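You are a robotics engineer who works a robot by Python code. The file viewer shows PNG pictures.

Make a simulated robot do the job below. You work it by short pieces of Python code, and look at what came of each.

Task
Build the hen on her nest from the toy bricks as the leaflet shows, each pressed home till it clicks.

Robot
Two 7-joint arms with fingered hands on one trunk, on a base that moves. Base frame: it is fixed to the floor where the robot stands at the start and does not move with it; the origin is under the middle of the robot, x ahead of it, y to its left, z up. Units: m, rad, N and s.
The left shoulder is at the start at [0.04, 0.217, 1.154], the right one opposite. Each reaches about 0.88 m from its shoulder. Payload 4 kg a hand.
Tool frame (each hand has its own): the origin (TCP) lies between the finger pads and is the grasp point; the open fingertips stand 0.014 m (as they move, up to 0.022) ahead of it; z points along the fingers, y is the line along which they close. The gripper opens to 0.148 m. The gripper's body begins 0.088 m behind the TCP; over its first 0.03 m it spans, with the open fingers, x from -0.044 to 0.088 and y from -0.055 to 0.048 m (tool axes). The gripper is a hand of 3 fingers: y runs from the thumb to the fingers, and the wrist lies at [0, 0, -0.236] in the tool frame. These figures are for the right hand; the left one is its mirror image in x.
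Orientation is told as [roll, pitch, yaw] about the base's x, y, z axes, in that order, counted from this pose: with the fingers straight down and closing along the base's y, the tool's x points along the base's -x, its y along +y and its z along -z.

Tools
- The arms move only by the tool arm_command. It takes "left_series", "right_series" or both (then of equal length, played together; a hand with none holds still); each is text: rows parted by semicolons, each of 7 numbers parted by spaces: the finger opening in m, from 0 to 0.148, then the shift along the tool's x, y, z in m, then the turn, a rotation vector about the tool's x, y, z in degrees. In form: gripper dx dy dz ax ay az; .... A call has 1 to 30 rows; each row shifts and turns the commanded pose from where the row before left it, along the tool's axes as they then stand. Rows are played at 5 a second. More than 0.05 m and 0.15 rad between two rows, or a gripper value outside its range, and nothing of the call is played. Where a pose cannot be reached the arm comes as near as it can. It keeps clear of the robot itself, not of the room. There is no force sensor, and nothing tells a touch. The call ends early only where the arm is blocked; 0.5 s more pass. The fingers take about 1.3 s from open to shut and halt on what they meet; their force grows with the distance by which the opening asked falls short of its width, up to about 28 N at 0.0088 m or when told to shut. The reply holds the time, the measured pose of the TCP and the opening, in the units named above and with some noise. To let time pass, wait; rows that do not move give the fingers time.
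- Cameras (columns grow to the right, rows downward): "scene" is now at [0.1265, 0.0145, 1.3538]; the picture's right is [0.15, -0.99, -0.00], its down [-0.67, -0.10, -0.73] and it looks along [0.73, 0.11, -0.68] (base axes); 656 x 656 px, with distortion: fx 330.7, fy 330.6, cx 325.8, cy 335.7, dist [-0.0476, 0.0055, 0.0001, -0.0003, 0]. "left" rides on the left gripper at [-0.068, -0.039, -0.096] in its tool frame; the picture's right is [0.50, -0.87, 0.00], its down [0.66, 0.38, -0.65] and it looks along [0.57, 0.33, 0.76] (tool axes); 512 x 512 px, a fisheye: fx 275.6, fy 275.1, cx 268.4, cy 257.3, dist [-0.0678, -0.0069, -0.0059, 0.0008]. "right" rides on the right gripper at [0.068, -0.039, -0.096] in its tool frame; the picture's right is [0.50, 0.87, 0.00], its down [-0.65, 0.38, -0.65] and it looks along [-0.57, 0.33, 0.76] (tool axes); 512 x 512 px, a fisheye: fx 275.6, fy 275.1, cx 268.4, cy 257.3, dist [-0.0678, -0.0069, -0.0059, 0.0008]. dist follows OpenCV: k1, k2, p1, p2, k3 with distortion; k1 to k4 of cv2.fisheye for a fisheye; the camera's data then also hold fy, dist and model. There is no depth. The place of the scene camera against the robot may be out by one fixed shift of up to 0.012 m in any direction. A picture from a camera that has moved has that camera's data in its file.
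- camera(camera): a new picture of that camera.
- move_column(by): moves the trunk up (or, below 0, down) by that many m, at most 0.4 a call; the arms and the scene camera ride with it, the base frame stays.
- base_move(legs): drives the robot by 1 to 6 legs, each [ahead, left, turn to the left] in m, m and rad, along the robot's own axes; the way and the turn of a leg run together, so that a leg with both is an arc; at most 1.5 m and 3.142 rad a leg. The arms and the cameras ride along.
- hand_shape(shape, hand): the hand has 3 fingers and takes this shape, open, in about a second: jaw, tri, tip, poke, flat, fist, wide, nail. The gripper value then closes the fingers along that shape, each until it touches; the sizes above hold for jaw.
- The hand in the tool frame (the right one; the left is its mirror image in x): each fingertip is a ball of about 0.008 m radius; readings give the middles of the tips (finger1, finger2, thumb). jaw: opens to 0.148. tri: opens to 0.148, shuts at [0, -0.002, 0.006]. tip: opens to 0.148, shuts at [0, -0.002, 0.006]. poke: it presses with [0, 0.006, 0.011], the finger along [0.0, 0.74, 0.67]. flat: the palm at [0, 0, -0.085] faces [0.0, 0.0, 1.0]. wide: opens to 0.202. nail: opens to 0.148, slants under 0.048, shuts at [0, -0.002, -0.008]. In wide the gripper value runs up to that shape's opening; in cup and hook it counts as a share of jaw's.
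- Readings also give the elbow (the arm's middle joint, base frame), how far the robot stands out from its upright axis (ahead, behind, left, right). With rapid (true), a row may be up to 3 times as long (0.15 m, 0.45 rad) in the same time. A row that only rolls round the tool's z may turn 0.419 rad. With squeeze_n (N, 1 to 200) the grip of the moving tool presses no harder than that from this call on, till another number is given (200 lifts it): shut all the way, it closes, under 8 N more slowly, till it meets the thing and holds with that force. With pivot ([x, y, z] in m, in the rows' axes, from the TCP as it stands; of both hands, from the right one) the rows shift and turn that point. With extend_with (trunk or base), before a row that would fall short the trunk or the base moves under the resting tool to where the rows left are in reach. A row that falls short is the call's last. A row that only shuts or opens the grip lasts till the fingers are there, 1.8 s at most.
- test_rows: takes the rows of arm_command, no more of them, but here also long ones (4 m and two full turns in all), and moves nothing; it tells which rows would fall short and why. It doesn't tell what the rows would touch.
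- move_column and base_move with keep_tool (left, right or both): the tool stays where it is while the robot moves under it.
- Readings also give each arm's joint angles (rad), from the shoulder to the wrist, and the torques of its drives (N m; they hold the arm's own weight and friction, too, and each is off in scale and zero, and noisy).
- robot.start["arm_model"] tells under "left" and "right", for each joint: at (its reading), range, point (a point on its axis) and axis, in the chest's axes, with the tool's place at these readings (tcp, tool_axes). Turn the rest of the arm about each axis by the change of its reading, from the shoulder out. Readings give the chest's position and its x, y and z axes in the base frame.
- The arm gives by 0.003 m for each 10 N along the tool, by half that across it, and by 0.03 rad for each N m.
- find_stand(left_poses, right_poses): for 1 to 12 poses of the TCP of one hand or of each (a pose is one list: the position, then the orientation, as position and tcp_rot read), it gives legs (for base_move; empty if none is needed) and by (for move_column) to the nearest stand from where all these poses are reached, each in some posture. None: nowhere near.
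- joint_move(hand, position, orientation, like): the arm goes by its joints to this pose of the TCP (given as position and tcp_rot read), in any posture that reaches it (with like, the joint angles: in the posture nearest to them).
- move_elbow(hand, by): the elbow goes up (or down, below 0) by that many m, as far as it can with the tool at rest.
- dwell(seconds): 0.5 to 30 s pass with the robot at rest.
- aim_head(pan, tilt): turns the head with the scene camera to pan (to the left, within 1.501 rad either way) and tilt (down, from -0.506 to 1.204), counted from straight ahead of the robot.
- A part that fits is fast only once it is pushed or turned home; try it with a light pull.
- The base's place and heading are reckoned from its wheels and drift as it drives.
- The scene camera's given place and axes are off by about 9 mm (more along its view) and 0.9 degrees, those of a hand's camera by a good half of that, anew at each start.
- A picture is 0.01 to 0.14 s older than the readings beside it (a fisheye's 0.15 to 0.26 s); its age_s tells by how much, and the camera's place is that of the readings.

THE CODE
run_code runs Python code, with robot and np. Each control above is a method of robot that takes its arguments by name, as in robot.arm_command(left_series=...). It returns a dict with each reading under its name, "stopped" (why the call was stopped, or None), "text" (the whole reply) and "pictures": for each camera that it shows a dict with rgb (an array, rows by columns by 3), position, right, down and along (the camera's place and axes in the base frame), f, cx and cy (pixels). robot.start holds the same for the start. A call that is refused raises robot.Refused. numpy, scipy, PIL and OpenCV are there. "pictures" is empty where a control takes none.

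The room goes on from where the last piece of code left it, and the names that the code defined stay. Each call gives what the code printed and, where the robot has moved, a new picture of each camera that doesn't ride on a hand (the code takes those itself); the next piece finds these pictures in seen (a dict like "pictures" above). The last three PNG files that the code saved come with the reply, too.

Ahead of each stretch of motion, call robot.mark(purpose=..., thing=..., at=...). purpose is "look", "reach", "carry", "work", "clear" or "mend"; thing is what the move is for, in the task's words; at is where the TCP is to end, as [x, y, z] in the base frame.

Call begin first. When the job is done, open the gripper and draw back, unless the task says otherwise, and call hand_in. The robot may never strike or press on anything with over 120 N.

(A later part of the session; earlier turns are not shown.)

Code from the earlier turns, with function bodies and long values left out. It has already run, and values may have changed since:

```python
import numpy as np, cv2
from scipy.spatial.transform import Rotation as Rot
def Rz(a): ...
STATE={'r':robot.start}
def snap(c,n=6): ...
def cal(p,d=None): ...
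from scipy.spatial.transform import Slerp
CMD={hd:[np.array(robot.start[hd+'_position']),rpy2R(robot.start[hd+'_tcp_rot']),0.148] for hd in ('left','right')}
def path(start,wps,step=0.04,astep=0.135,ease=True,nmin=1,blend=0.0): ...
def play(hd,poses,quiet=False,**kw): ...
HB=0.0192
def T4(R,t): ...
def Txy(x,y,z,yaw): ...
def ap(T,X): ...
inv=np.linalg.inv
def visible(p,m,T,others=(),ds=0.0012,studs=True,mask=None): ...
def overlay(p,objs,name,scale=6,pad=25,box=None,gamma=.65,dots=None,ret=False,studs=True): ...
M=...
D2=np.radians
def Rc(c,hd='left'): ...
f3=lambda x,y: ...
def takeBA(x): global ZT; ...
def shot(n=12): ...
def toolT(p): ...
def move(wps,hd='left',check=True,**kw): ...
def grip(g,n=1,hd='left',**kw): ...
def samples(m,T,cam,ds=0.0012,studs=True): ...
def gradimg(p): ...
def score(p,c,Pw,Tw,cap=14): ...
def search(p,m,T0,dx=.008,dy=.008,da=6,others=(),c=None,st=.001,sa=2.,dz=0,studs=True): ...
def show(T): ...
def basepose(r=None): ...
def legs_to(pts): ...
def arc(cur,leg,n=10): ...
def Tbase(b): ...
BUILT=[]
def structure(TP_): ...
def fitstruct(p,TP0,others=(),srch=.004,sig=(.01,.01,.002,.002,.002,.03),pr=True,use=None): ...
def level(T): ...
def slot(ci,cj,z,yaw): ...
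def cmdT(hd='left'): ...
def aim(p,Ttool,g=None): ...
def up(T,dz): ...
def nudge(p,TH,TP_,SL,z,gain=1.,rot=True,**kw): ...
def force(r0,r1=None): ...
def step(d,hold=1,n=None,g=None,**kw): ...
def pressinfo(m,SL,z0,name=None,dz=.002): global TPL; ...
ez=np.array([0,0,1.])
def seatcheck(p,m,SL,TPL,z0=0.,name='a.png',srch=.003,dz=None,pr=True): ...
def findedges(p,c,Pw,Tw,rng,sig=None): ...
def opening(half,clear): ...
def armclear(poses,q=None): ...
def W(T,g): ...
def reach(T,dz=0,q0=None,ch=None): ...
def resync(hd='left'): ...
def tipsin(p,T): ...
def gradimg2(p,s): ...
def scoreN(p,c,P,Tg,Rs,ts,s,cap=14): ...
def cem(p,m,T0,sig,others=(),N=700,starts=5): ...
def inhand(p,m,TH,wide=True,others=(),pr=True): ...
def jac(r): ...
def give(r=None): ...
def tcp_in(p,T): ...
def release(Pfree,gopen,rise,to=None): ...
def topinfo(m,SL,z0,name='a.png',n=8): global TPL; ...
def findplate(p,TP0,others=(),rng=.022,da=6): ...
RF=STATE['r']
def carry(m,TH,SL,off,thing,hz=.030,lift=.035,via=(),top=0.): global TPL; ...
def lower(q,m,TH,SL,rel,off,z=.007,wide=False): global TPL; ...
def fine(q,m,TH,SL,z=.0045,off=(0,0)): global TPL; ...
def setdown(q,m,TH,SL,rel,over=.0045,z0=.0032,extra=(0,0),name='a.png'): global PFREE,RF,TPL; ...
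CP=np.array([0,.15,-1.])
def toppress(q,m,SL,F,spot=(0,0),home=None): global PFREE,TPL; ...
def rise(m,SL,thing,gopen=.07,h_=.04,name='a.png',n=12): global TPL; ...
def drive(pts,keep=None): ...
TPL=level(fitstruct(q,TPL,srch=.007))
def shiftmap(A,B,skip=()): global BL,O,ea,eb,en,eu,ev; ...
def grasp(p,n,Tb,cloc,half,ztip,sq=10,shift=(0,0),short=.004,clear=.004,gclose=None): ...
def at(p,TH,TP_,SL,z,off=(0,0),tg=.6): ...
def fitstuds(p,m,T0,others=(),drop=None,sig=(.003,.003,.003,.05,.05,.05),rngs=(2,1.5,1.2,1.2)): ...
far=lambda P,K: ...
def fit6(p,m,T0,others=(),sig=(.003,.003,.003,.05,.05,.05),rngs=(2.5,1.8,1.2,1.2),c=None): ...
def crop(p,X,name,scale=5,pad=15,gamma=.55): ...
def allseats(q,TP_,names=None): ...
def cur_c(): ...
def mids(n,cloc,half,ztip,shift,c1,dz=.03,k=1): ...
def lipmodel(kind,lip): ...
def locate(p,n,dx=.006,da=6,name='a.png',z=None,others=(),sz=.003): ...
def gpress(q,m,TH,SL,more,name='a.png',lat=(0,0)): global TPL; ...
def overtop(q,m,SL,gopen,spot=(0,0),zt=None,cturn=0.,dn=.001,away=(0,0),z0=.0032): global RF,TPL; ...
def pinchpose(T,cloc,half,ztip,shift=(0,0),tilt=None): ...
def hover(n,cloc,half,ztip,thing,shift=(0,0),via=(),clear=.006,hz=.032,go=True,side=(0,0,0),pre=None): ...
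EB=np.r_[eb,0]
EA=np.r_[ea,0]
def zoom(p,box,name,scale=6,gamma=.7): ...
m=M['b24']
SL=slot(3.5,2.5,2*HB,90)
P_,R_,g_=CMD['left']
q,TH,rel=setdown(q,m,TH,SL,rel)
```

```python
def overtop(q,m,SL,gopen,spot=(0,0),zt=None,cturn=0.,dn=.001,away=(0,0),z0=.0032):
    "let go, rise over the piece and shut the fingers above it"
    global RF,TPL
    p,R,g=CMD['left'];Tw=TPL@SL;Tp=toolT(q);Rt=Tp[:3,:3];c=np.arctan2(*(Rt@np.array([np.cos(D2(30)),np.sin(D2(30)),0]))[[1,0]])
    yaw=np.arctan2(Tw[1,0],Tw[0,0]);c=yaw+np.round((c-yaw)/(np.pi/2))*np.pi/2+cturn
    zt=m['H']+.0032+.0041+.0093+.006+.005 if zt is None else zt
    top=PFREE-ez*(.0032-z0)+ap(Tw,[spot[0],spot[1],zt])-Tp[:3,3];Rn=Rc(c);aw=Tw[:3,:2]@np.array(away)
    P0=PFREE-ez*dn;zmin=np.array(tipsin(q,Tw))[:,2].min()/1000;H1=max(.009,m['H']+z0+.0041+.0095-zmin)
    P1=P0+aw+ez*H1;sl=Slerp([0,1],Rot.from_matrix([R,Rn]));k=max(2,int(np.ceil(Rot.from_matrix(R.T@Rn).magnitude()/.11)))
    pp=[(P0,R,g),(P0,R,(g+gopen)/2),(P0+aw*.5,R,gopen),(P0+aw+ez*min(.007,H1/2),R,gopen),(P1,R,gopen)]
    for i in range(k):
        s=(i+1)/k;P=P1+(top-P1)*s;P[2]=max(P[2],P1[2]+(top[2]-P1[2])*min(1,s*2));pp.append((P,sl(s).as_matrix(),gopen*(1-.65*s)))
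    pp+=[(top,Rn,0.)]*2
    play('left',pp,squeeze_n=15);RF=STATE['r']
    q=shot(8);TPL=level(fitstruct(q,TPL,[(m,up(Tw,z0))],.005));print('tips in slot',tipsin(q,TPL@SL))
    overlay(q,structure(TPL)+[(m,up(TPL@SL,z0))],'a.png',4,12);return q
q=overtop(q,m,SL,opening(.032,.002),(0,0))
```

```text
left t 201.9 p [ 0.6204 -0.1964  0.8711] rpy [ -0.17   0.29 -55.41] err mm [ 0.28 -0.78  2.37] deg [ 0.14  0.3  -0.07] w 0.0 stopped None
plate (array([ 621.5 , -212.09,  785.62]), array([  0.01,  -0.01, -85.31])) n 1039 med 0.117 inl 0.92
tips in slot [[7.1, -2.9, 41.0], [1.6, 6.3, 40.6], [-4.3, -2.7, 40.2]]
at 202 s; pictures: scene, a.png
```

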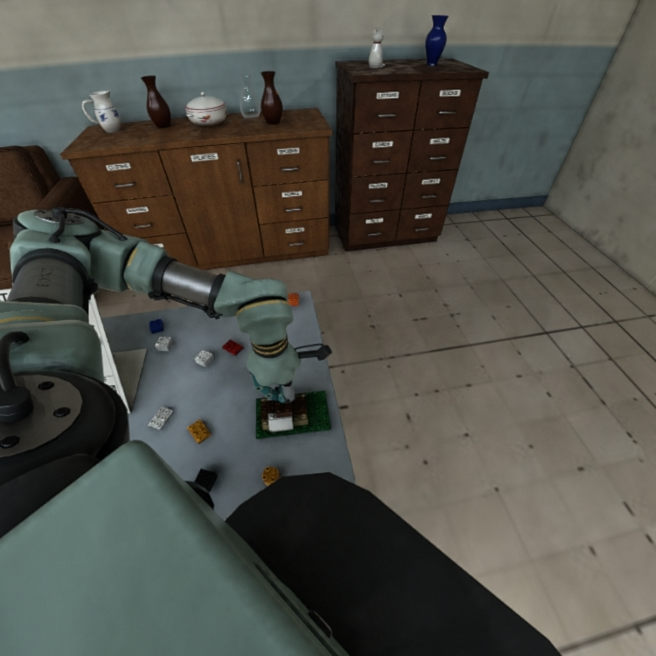

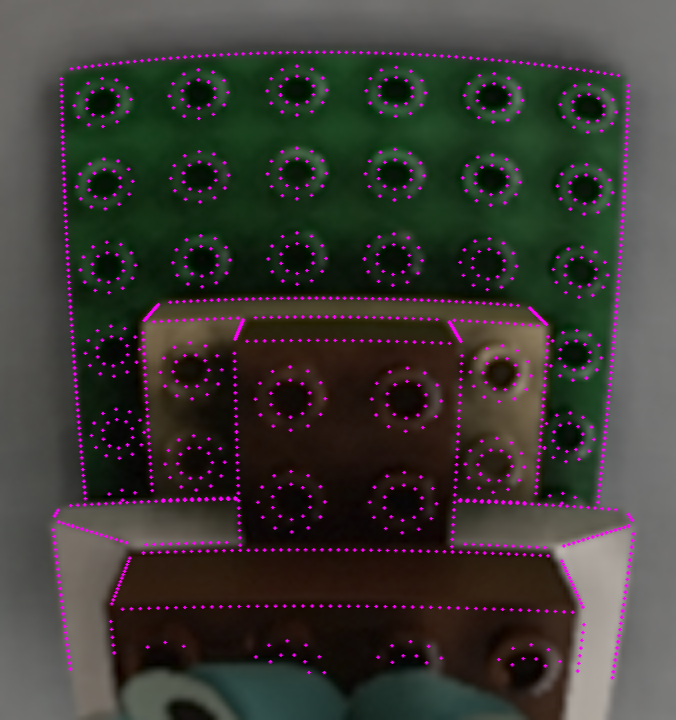

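```python
q=toppress(q,m,SL,48,(0,0))
q,rel=rise(m,SL,'brown 2x4 brick',opening(.016,.006))
```

```text
time: 204.9
left_position: [0.6185, -0.1991, 0.867]
left_tcp_rot: [-0.003, -0.009, -0.966]
left_gripper_width: 0.0
left_shape: jaw
left_fingertips: [[-0.0061, 0.0033, 0.0065], [0.005, 0.0041, 0.0056], [0.0002, -0.0056, 0.0066]]
left_joint angles: [1.129, 1.312, -1.642, 2.269, -2.433, 1.499, -1.175]
left_joint torques: [7.96, 6.35, 4.87, 0.8, -0.28, -0.02, -0.05]
left_elbow: [0.6482, 0.0707, 1.1966]
right_position: [0.3074, -0.6529, 1.1552]
right_tcp_rot: [-0.001, 0.001, -0.77]
right_gripper_width: 0.1477
right_shape: jaw
right_fingertips: [[0.0707, 0.0409, 0.0064], [-0.0709, 0.041, 0.006], [-0.0001, -0.0821, 0.0055]]
right_joint angles: [1.737, 0.752, -1.299, 2.053, -2.149, 2.346, 2.058]
right_joint torques: [16.66, -0.7, 5.39, -2.38, -0.06, 0.18, 0.11]
right_elbow: [0.0717, -0.7729, 1.3105]
left joints allow a turn about the tool's z of: [1.92, -4.363]
trunk travel left (down, up): [-0.423, 0.083]
robot x, y, heading: [0.1462, -0.2307, -0.768]
stands out: [0.491, 0.276, 0.63, 0.516]
chest position: [0.1507, -0.2336, 1.2502]
chest axes: [[0.7163, -0.6978, -0.003], [0.6978, 0.7163, -0.0001], [0.0022, -0.002, 1.0]]
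head pan, tilt: [0.721, 0.848]
stopped in row 10 (left hand): the arm was blocked; the commanded pose is now the measured one
left t 204.9 p [ 0.6185 -0.1991  0.867 ] rpy [ -0.17  -0.52 -55.35] err mm [-0.18 -6.63 26.73] deg [-0.52 -0.15 -0.02] w 0.0 stopped stopped in row 10 (left hand): the arm was blocked; the commanded pose is now the measured one
plate (array([ 621.92, -212.42,  785.85]), array([ -0.  ,  -0.01, -85.43])) n 1032 med 0.135 inl 0.92
F [-0.8 -0.2  5.7] tips in slot [[4.7, -4.7, 36.4], [-0.2, 5.3, 37.2], [-6.2, -3.7, 36.3]]
left t 207.1 p [ 0.6188 -0.2001  0.931 ] rpy [ -0.06  -0.52 -55.35] err mm [ 0.12 -4.12 27.37] deg [-0.46 -0.25 -0.02] w 0.052 stopped None
plate (array([ 620.97, -213.59,  785.37]), array([  0.  ,  -0.03, -85.36])) n 1291 med 0.106 inl 0.93
score 8.4 n 365 inl 0.95 in slot: mm, deg (array([ 0.52, -0.22,  2.08]), array([1.2 , 0.61, 0.31])) bottom z 1.4..2.8
at 207 s; pictures: scene, a.png
```

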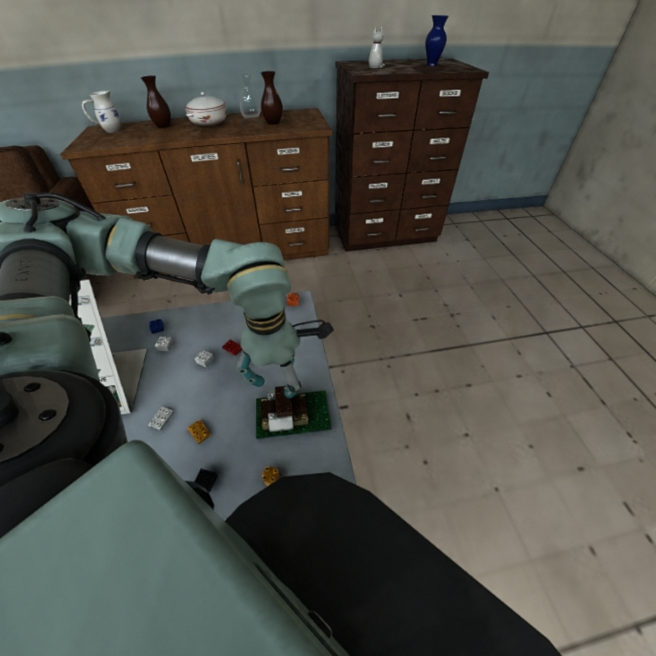

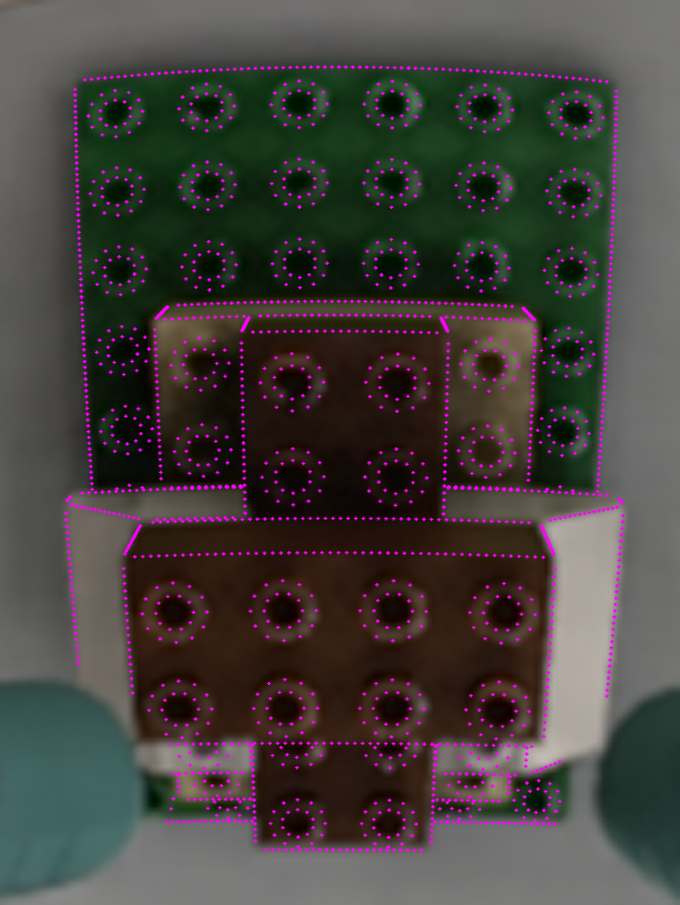

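```python
resync('left'); print(CMD['left'][0])
q=shot(32);TP_=fitstruct(q,TPL,[(m,TPL@up(SL,.003))],0)
for z in (.001,.003):
    T,x,info=fit6(q,m,TP_@up(SL,z),structure(TP_),rngs=(2.5,1.8,1.2,1.2));print(show(inv(TP_@SL)@T),info['med'],info['inl'],(info['sd'][:3]*1000).round(2))
BUILT.append(('br24',m,inv(TP_)@T));allseats(q,TP_);BUILT.pop()
crop(q,ap(TP_@SL,np.array([[x,y,z] for x in(-.05,.05) for y in(-.03,.03) for z in(-.02,.02)])),'b.png',9,8,.5)
s=snap('scene',16);crop(s,ap(TP_@SL,np.array([[x,y,z] for x in(-.05,.05) for y in(-.05,.05) for z in(-.04,.02)])),'c.png',16,4,.6)
```

```text
[ 0.6188 -0.2001  0.931 ]
plate (array([ 620.97, -213.58,  785.36]), array([  0.  ,  -0.03, -85.37])) n 1284 med 0.109 inl 0.94
(array([ 1.04, -0.29,  2.52]), array([ 1.35, -1.08, -0.35])) 0.095 0.96 [0.1  0.15 0.35]
(array([ 1.04, -0.29,  2.55]), array([ 1.36, -1.09, -0.35])) 0.094 0.96 [0.1  0.15 0.35]
tanA (array([-0.01, -0.12,  0.3 ]), array([-0.55, -0.24,  0.  ])) 0.2
tanB (array([-0.01, -0.  , -0.13]), array([-0.04,  0.08,  0.01])) 0.07
tanC (array([ 0.02, -0.05,  0.31]), array([-0.04, -0.14,  0.04])) 0.15
brA (array([-0.12, -0.03, -0.01]), array([-0.18,  0.82, -0.05])) 0.13
brB (array([ 0.26, -0.12, -0.63]), array([-0.29, -0.33,  0.04])) 0.15
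wingF (array([ 0.2 , -0.11, -0.25]), array([-1.1 , -1.17,  0.09])) 0.15
wingN (array([ 0.08,  0.09, -0.2 ]), array([ 0.56, -0.66,  0.01])) 0.13
br24 (array([-0.01, -0.06, -0.04]), array([-0.19,  0.01,  0.07])) 0.11
at 207 s; pictures: b.png, c.png
```

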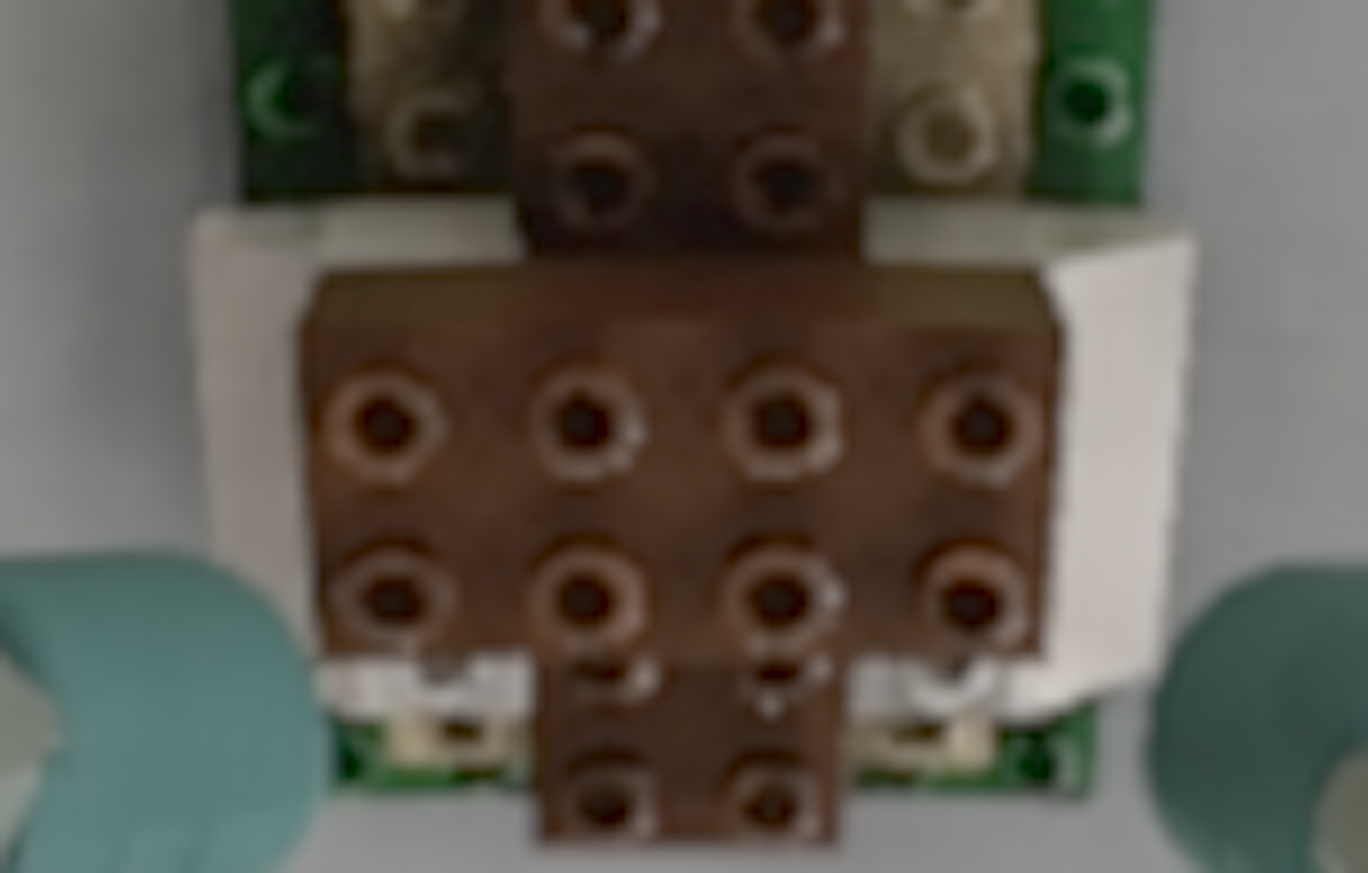

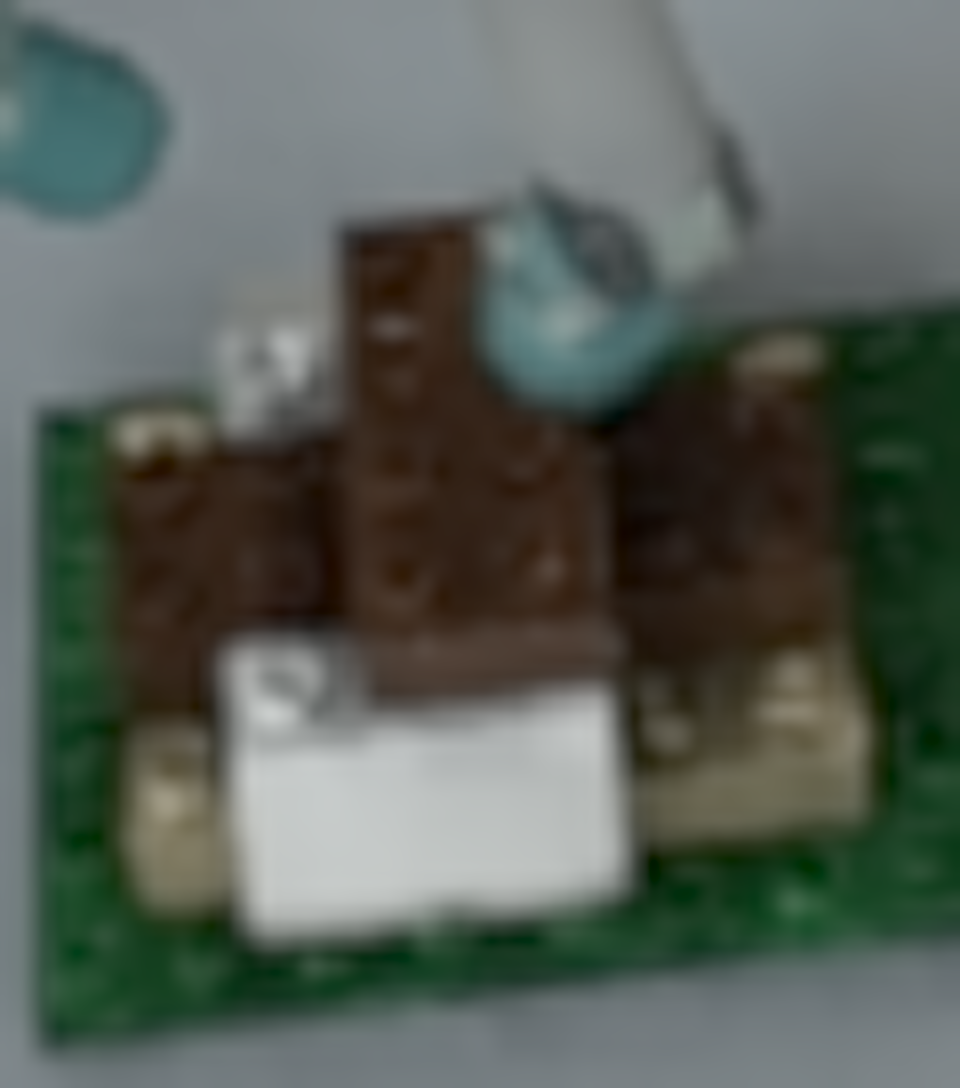

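```python
def posein(q,m,SL,z=.0032,name='a.png',sig=(.002,.002,.001,.02,.02,.03)):
    global TPL
    TP_=fitstruct(q,TPL,[(m,TPL@up(SL,z))],.004,pr=False);oth=structure(TP_);c=cal(q)
    T0=TP_@up(SL,z);P,Tg,K=visible(q,m,T0,oth,.0015);g=np.arange(-.003,.0031,.0005);best=(-9,None)
    for a in (-2,0,2):
        Tn=np.array([T0@Txy(x,y,0,D2(a)) for x in g for y in g]);s=scoreN(q,c,P,Tg,Tn[:,:3,:3],Tn[:,:3,3],1.)
        if s.max()>best[0]:best=(s.max(),Tn[s.argmax()])
    T,e=fitstuds(q,m,best[1],oth,sig=sig);rel=inv(TP_@SL)@T;TPL=level(TP_)
    print('piece in its slot',show(rel),'med %.2f'%e,'tips',tipsin(q,TP_@SL))
    if name:overlay(q,[(m,T)]+oth,name,5,12)
    return rel
def toplace(q,m,SL,spot,ztips,c=None,g=0.):
    "command pose with the shut tips' middle at spot, ztips above the slot"
    Tw=TPL@SL;Rt=toolT(q)[:3,:3];c0=np.arctan2(*(Rt@np.array([np.cos(D2(30)),np.sin(D2(30)),0]))[[1,0]]) if c is None else c
    yaw=np.arctan2(Tw[1,0],Tw[0,0]);c=yaw+np.round((c0-yaw)/(np.pi/2))*np.pi/2
    return aim(q,T4(Rc(c),ap(Tw,[spot[0],spot[1],ztips+.006])),g)
TPL=level(TP_)
w=toplace(q,m,SL,(.001,0),.0395)
robot.mark(purpose='mend',thing='brown 2x4 brick',at=list(map(float,w[0])))
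pp=path(CMD['left'],[(w[0]+ez*.012,w[1],0.),w],step=.018);pp+=[pp[-1]]*2
play('left',pp,squeeze_n=15);RF=STATE['r'];q=shot(12);rel=posein(q,m,SL)
```

```text
left t 209.4 p [ 0.6207 -0.1962  0.8682] rpy [ -0.     0.11 -55.23] err mm [-0.8   1.37 -1.33] deg [0.03 0.17 0.04] w 0.0 stopped None
piece in its slot (array([ 0.7 , -0.35,  3.45]), array([2.03, 0.16, 0.37])) med 0.13 tips [[6.8, -3.5, 37.2], [0.9, 6.8, 38.4], [-4.2, -3.5, 40.1]]
at 209 s; pictures: scene, a.png
```

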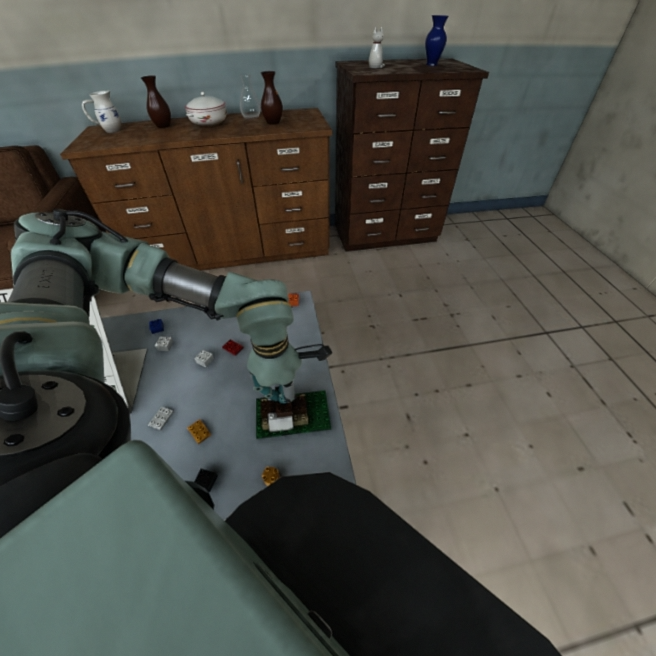

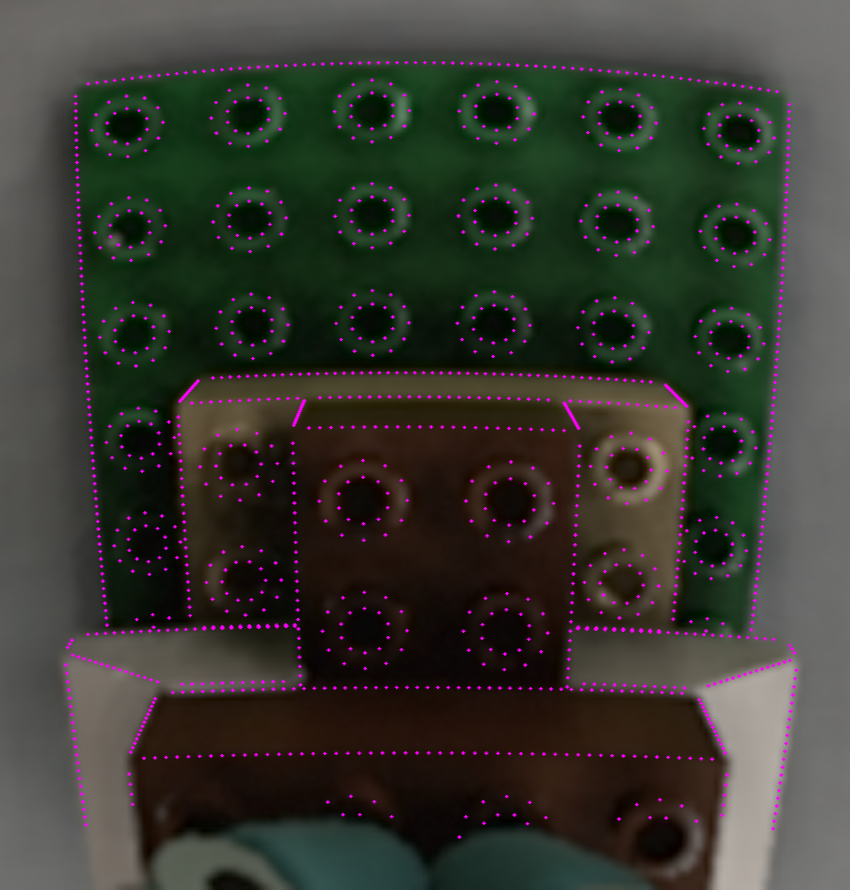

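```python
p_,R_,g_=CMD['left'];A=(TPL@SL)[:3,:2];PFREE=p_-ez*.001
pp=[(p_-ez*.004,R_,0.)]*2+[(p_-ez*.004+A@np.array([-.0022,.0009])*s,R_,0.) for s in (.5,1,1,1)]
play('left',pp);print(force(RF).round(1));q=shot(12);rel=posein(q,m,SL)
```

```text
left t 210.7 p [ 0.6208 -0.1968  0.8662] rpy [  0.06  -0.06 -55.23] err mm [1.56 0.05 0.67] deg [-0.08  0.02  0.04] w 0.0 stopped None
[2.3 0.5 8. ]
piece in its slot (array([ 0.69, -0.5 ,  3.2 ]), array([0.26, 0.07, 0.27])) med 0.13 tips [[6.0, -3.5, 35.4], [1.0, 5.3, 36.8], [-4.4, -2.9, 38.1]]
at 211 s; pictures: scene, a.png
```

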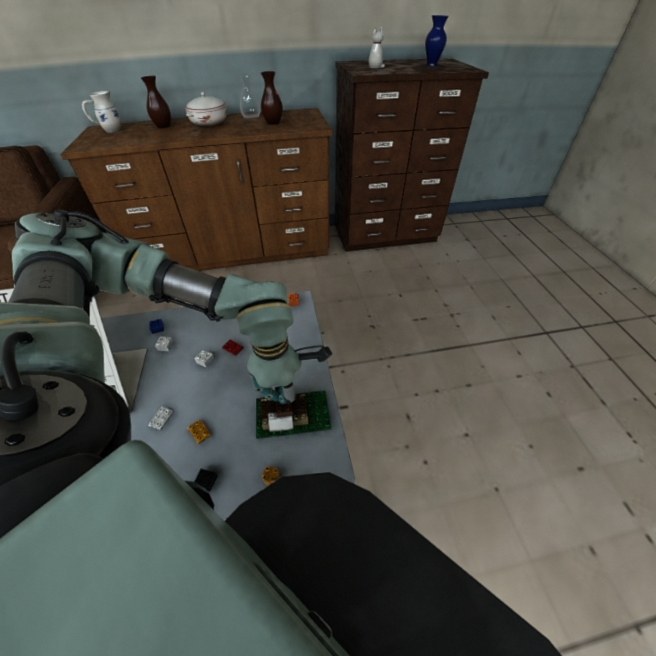

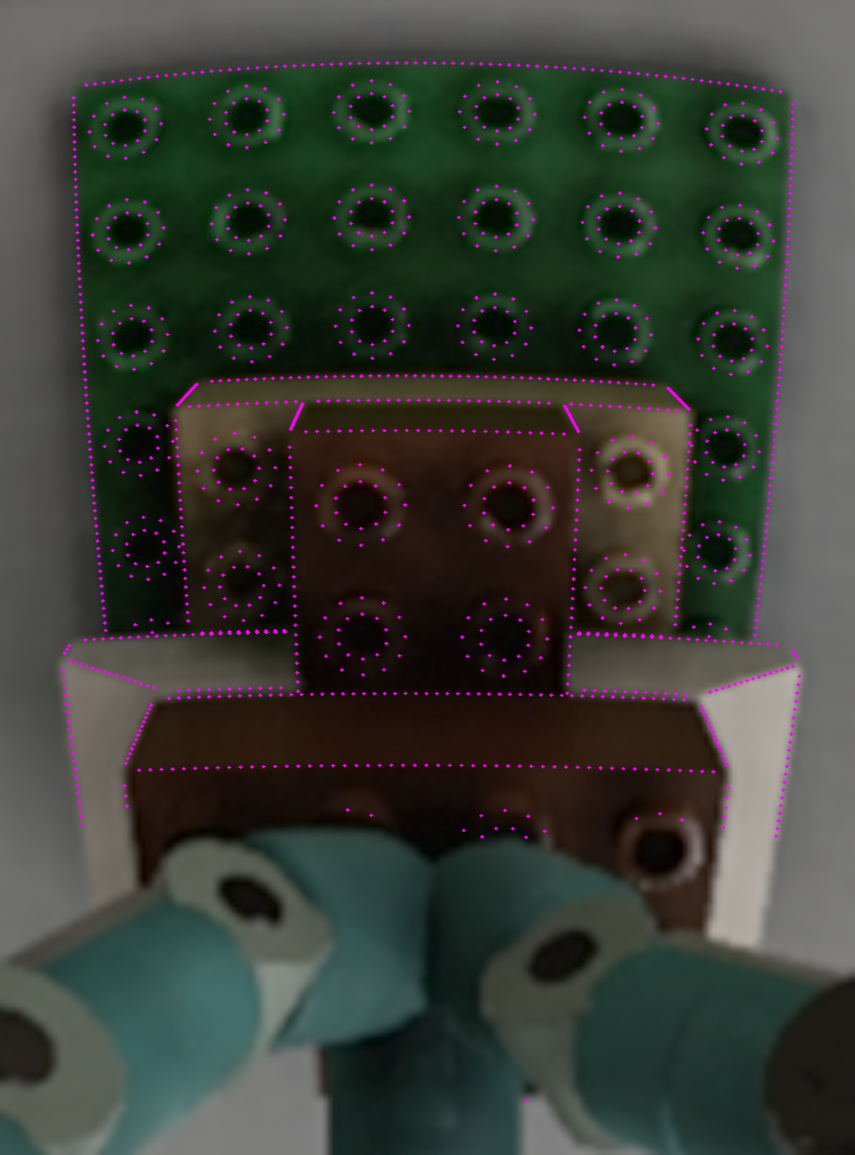

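```python
p_,R_,g_=CMD['left']
pp=[(p_+A@np.array([-.0025,.0014])*s,R_,0.) for s in (.5,1,1,1)]
play('left',pp);print(force(RF).round(1));q=shot(12);rel=posein(q,m,SL);print(show(TPL))
```

```text
left t 211.6 p [ 0.6186 -0.1958  0.8677] rpy [  0.06  -0.17 -55.41] err mm [ 1.96 -0.14  2.17] deg [-0.17 -0.04 -0.13] w 0.0 stopped None
[ 1.7 -1.1  8.3]
piece in its slot (array([-0.45,  0.1 ,  2.96]), array([ 0.01, -0.26,  0.94])) med 0.17 tips [[4.7, -2.6, 35.4], [-0.3, 6.2, 36.8], [-5.7, -2.0, 38.1]]
(array([ 621.27, -212.5 ,  785.34]), array([  0.  ,   0.  , -85.37]))
at 212 s; pictures: scene, a.png
```

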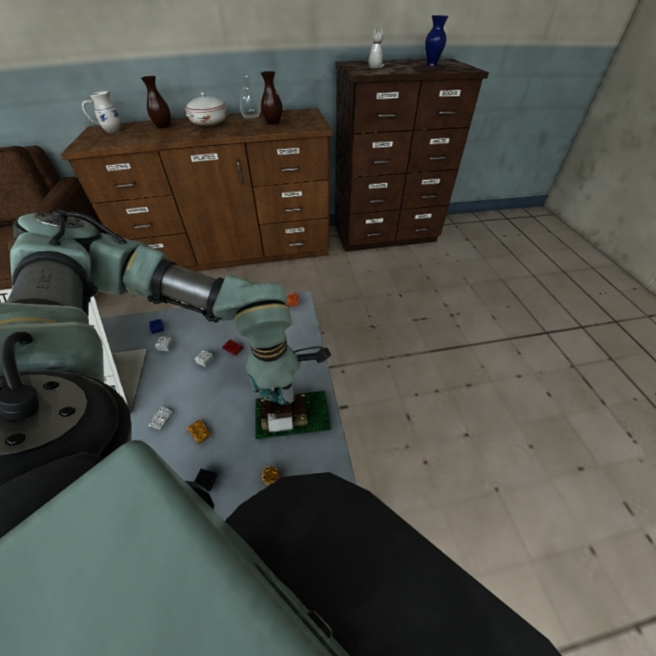

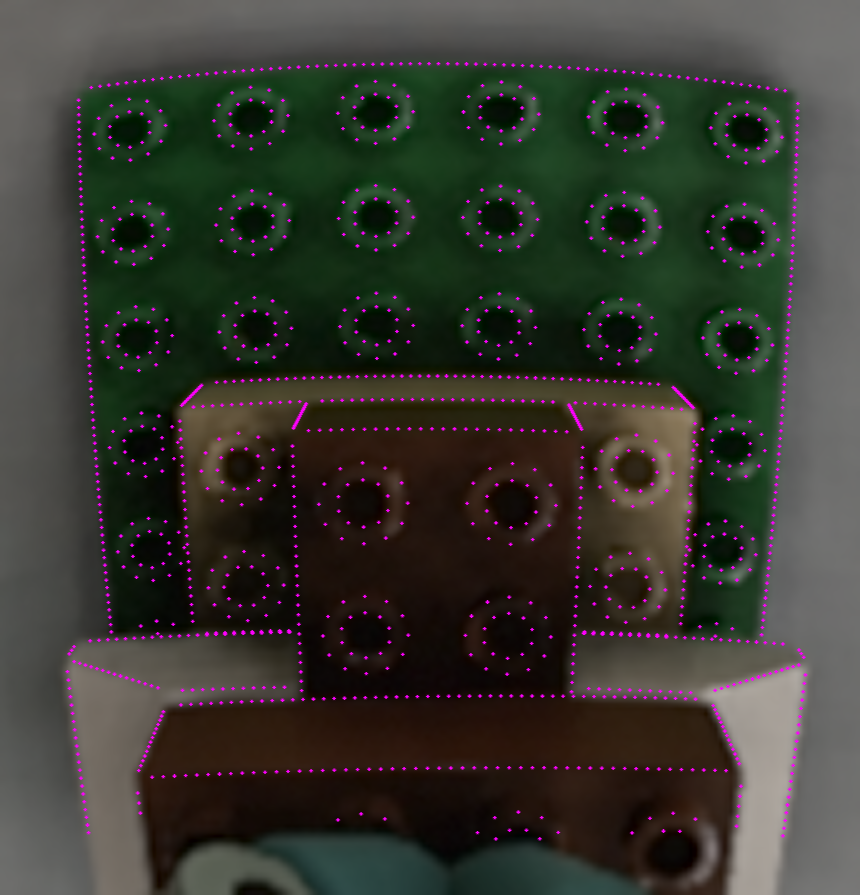

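```python
for i in range(3):
    q=shot(24);rel=posein(q,m,SL,name=None,sig=(.002,.002,.0005,.005,.005,.03))
crop(q,ap(TPL@SL,np.array([[x,y,z] for x in(-.05,.05) for y in(-.03,.0) for z in(-.02,.02)])),'b.png',9,8,.45)
```

```text
piece in its slot (array([-0.5 ,  0.08,  3.01]), array([-0.  , -0.04,  1.02])) med 0.16 tips [[4.7, -2.6, 35.3], [-0.3, 6.2, 36.8], [-5.7, -2.0, 38.1]]
piece in its slot (array([-0.49,  0.08,  3.  ]), array([-0.  , -0.04,  1.02])) med 0.17 tips [[4.7, -2.6, 35.3], [-0.3, 6.2, 36.8], [-5.7, -2.0, 38.1]]
piece in its slot (array([-0.49,  0.08,  3.02]), array([-0.01, -0.04,  1.02])) med 0.17 tips [[4.7, -2.6, 35.3], [-0.3, 6.2, 36.8], [-5.7, -2.0, 38.1]]
at 212 s; pictures: b.png
```

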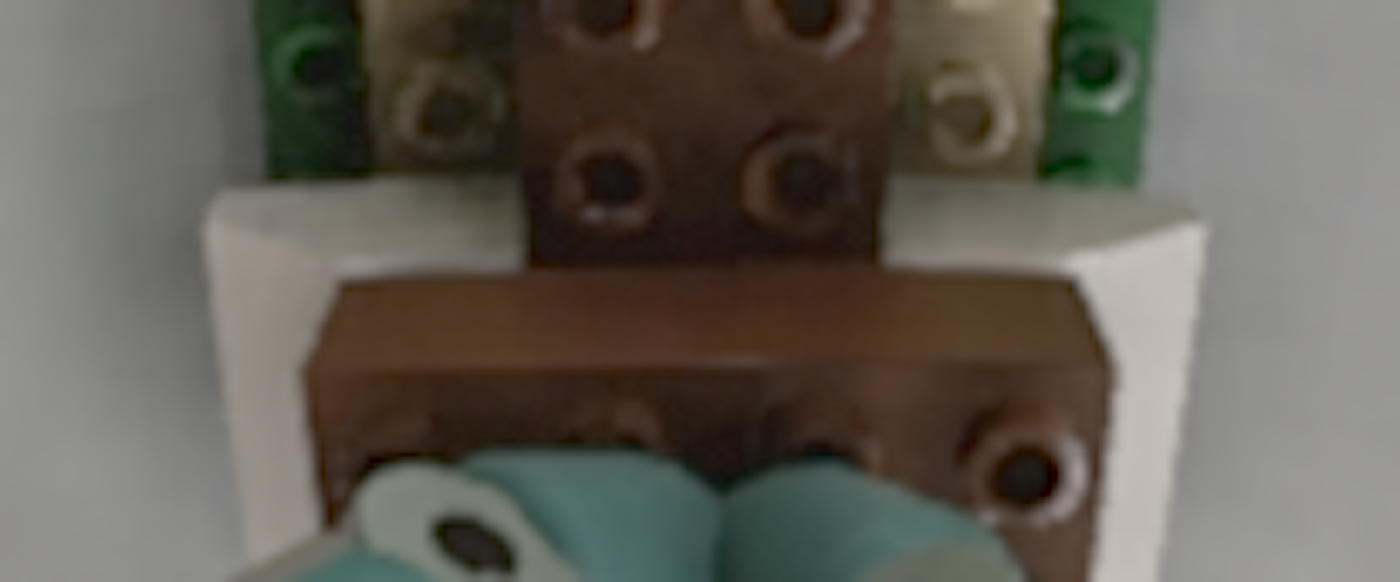

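```python
p_,R_,g_=CMD['left']
pp=[(p_+A@np.array([.0048,-.0016])*s,Rz(D2(-3*s))@R_,0.) for s in (.35,.7,1,1,1)]
play('left',pp);print(force(RF).round(1));q=shot(12);rel=posein(q,m,SL,sig=(.002,.002,.0005,.005,.005,.03));print(show(TPL))
```

```text
left t 212.7 p [ 0.6205 -0.1972  0.8669] rpy [ -0.17  -0.17 -58.27] err mm [-1.05 -0.33  1.37] deg [-0.29  0.16  0.01] w 0.0 stopped None
[-1.4  1.9  5.8]
piece in its slot (array([0.15, 0.69, 2.68]), array([ 0.16,  0.04, -0.02])) med 0.11 tips [[6.5, -3.3, 35.7], [1.7, 7.6, 36.6], [-3.5, -2.6, 37.7]]
(array([ 622.07, -212.18,  784.9 ]), array([  0.  ,   0.  , -85.44]))
at 213 s; pictures: scene, a.png
```

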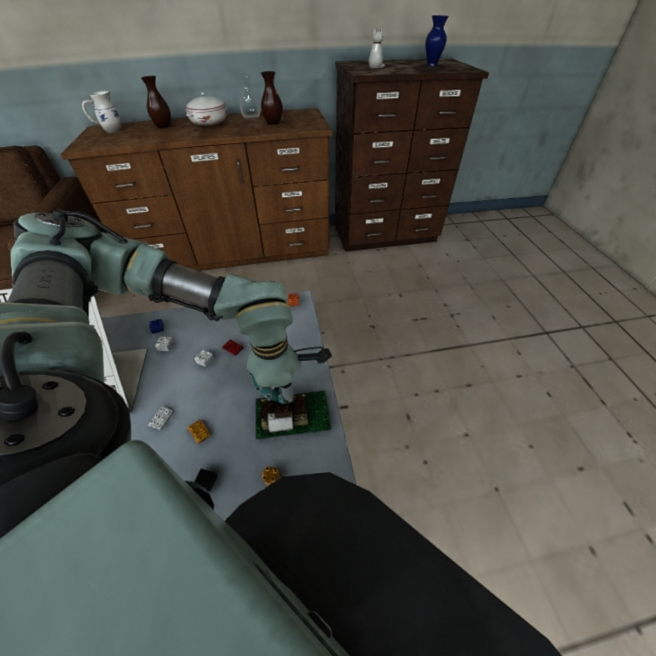

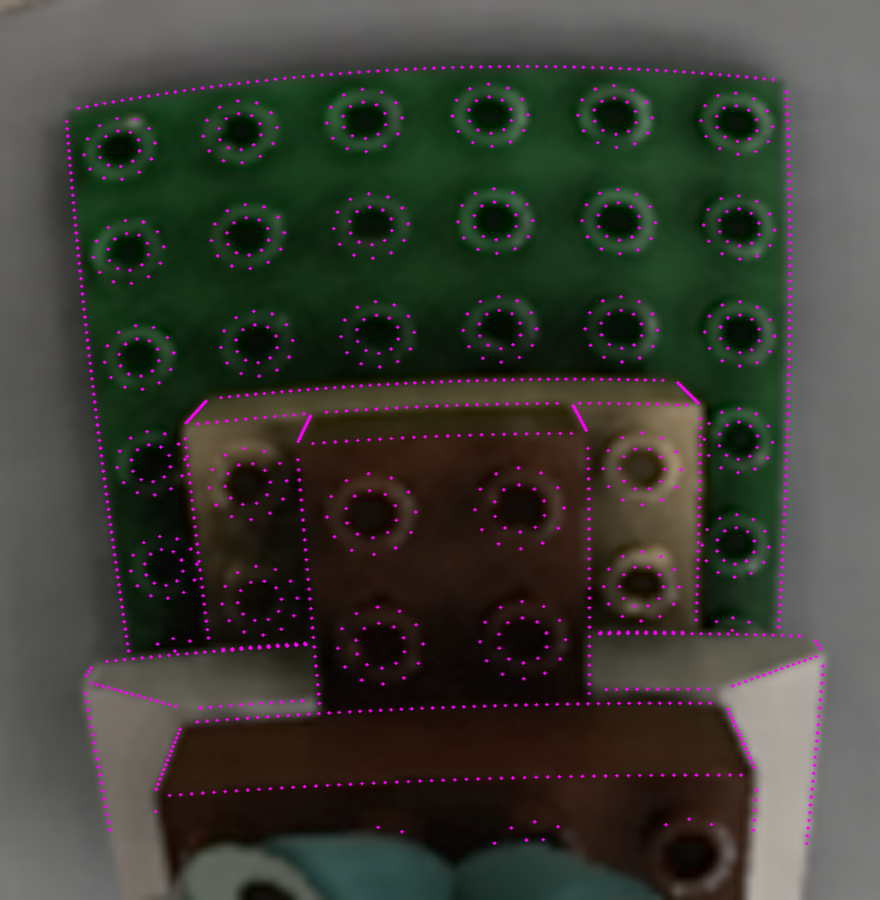

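```python
p_,R_,g_=CMD['left'];PFREE=p_+ez*.003-np.r_[A@np.array([.001,0])]
robot.mark(purpose='work',thing='brown 2x4 brick',at=list(map(float,p_-ez*.003)))
pp=[(p_+(A@np.array([-.001,-.0005]))*min(1,s*3)+CP*.0135*s,R_,0.) for s in (.25,.5,.75,1,1,1)]
play('left',pp);print(force(RF).round(1));q=shot(12);rel=posein(q,m,SL,z=.0015,sig=(.002,.002,.003,.03,.03,.03))
```

```text
left t 214.1 p [ 0.6187 -0.1945  0.8619] rpy [  0.23  -0.52 -58.27] err mm [-1.89  0.92  9.87] deg [-0.38 -0.36  0.01] w 0.0 stopped None
[ 0.5  5.9 29.1]
piece in its slot (array([ 0.14,  0.92, -0.96]), array([0.47, 0.41, 0.16])) med 0.12 tips [[6.8, -2.9, 33.2], [1.5, 6.3, 33.2], [-3.6, -1.9, 33.2]]
at 214 s; pictures: scene, a.png
```

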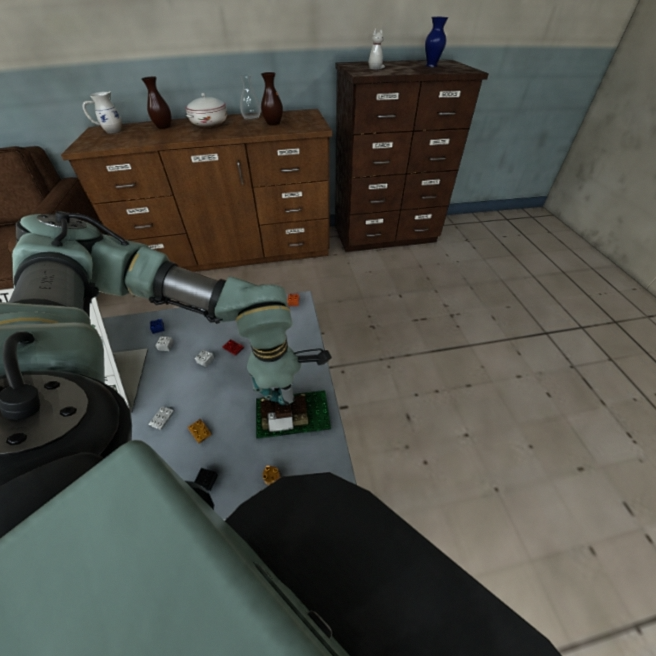

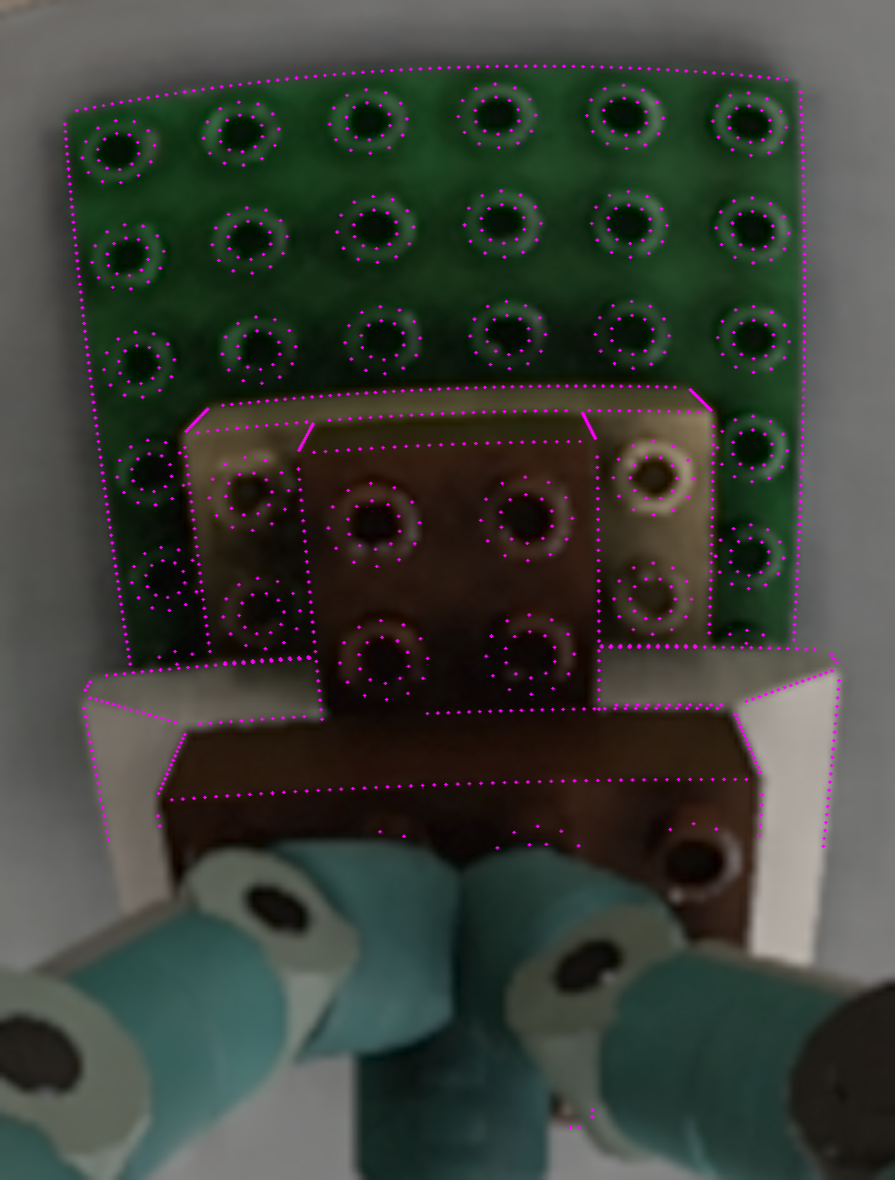

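```python
p_,R_,g_=CMD['left']
play('left',[(p_+CP*.0055,R_,0.)]*3);print(force(RF).round(1))
q,rel=rise(m,SL,'brown 2x4 brick',opening(.016,.006))
```

```text
left t 214.8 p [ 0.6187 -0.1944  0.8614] rpy [  0.29  -0.86 -58.21] err mm [-1.89  0.2  14.87] deg [-0.64 -0.59  0.07] w 0.0 stopped None
[ 1.   7.9 46.4]
left t 216.9 p [ 0.619  -0.196   0.9084] rpy [ -0.11  -0.11 -58.44] err mm [-1.55  0.95 -0.13] deg [-0.21  0.14 -0.16] w 0.0534 stopped None
plate (array([ 621.12, -211.99,  785.67]), array([  0.01,  -0.02, -85.31])) n 1250 med 0.11 inl 0.95
score 8.0 n 347 inl 0.91 in slot: mm, deg (array([ 0.17,  0.4 , -1.06]), array([-0.39, -0.22,  0.11])) bottom z -1.3..-0.8
at 217 s; pictures: scene, a.png
```

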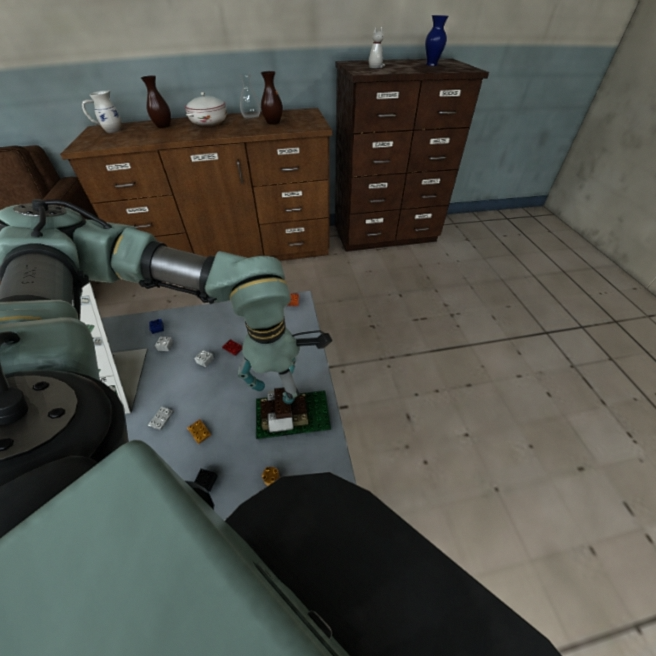

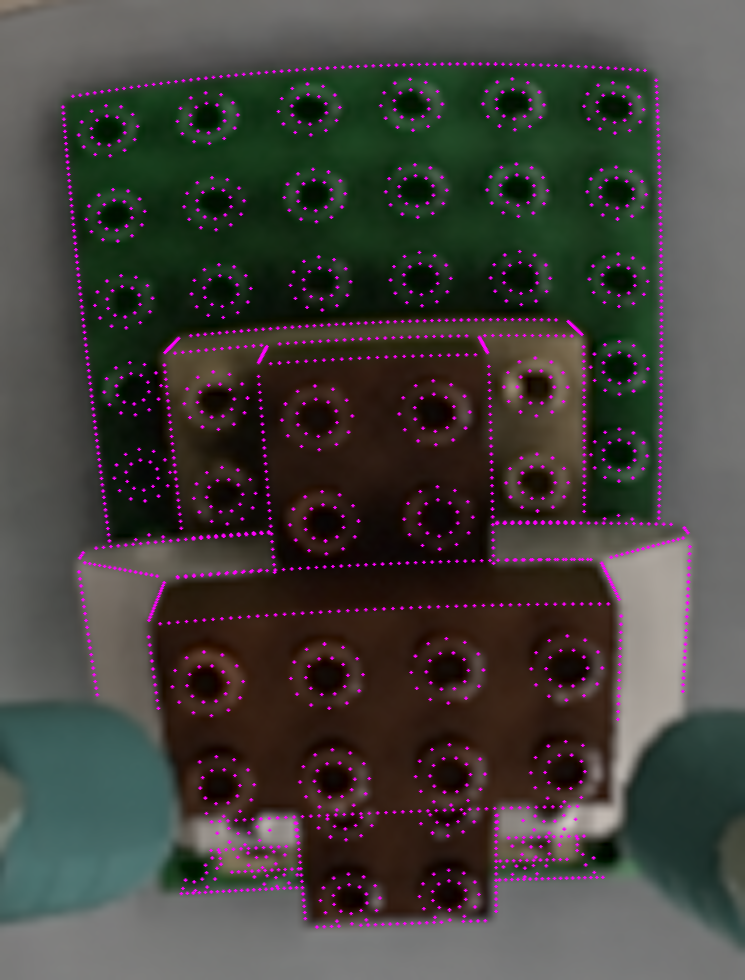

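```python
BUILT.append(('br24',m,SL));TILT=0.
p=hover('or1',180,.016,.017,'orange 2x2 brick')
Tb=locate(p,'or1',.012,10)
```

```text
22 every row is in reach leaflet 0.043 (np.float64(0.137), array([ 1.29,  2.22, -2.24,  1.95, -1.99,  0.8 , -0.07]), np.float64(0.0002))
left t 221.6 p [0.56   0.1925 0.8355] rpy [ 0.06  0.23 66.06] err mm [-0.22  1.91  0.5 ] deg [-0.19  0.15 -0.15] w 0.0533 stopped None
[1.347, 2.253, -2.241, 1.953, -2.014, 0.859, -0.127]
or1 score 11.5 moved [-0.2 -0.4] (array([571.17, 198.41, 778.08]), array([ 0.  ,  0.  , 35.52])) 232 0.97
at 222 s; pictures: scene, a.png
```

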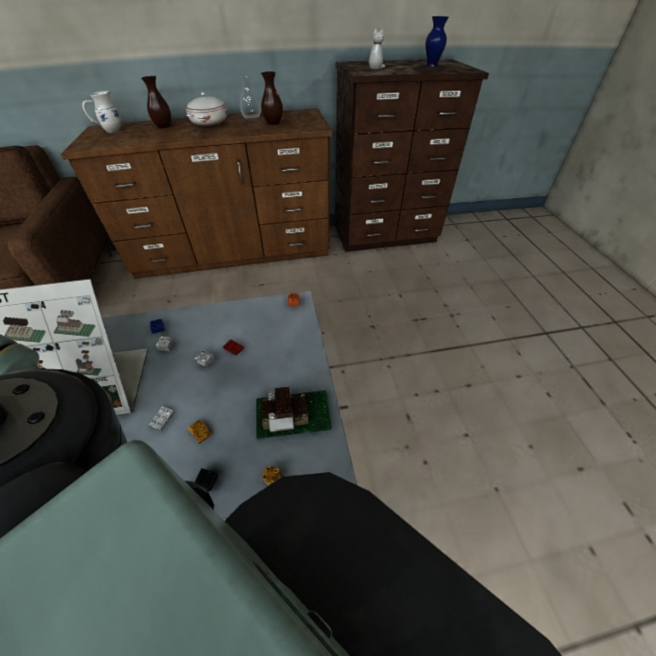

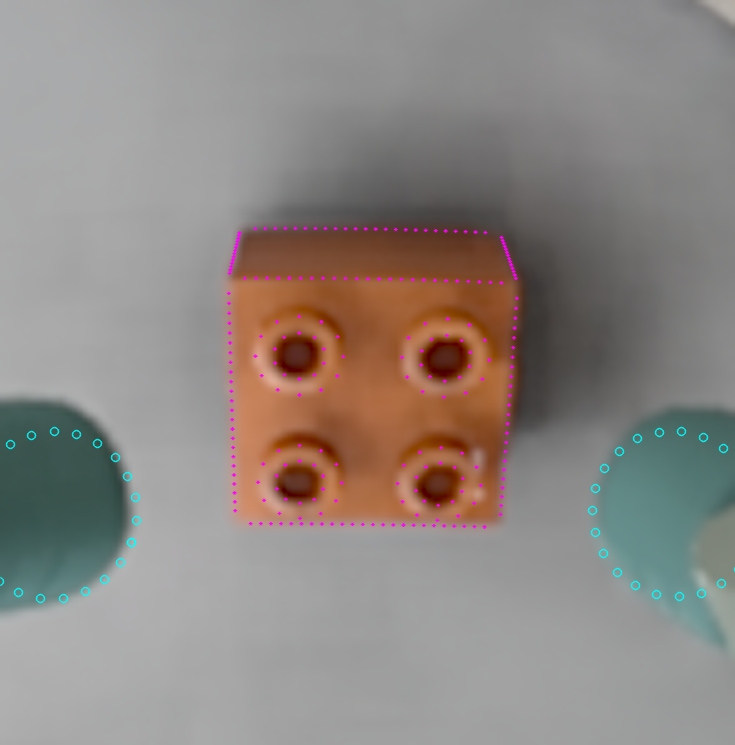

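```python
m=M['b22']
TH=grasp(p,'or1',Tb,180,.016,.017,9,gclose=.025)
```

```text
or1 score 11.3 moved [-0.2 -0.1] (array([570.98, 198.33, 777.35]), array([ 0.  ,  0.  , 35.39])) 212 0.94
 tips before closing [[3.6, 25.8, 17.4], [-45.3, -1.9, 18.1], [3.5, -29.8, 17.7]]
 rest mm [-1.7  0.7 -0.6]
left t 224.8 p [0.5595 0.1901 0.7996] rpy [ 0.11  0.17 65.66] err mm [ 0.55  0.01 -1.05] deg [-0.18  0.33 -0.13] w 0.0306 stopped None
[[-0.0182, 0.0155, 0.0046], [0.0085, 0.0054, 0.001], [0.0004, -0.0227, 0.0053]]
score 11.2 n 144 med 0.202 inl 0.95 sd deg [0.46 0.32 0.31] 
 tips in piece [[-0.1, 21.3, 15.0], [-21.2, 1.9, 17.4], [-2.9, -21.1, 14.1]] world (array([567.45, 196.97, 780.24]), array([-0.03,  3.33, 43.45]))
at 225 s; pictures: scene, b.png
```

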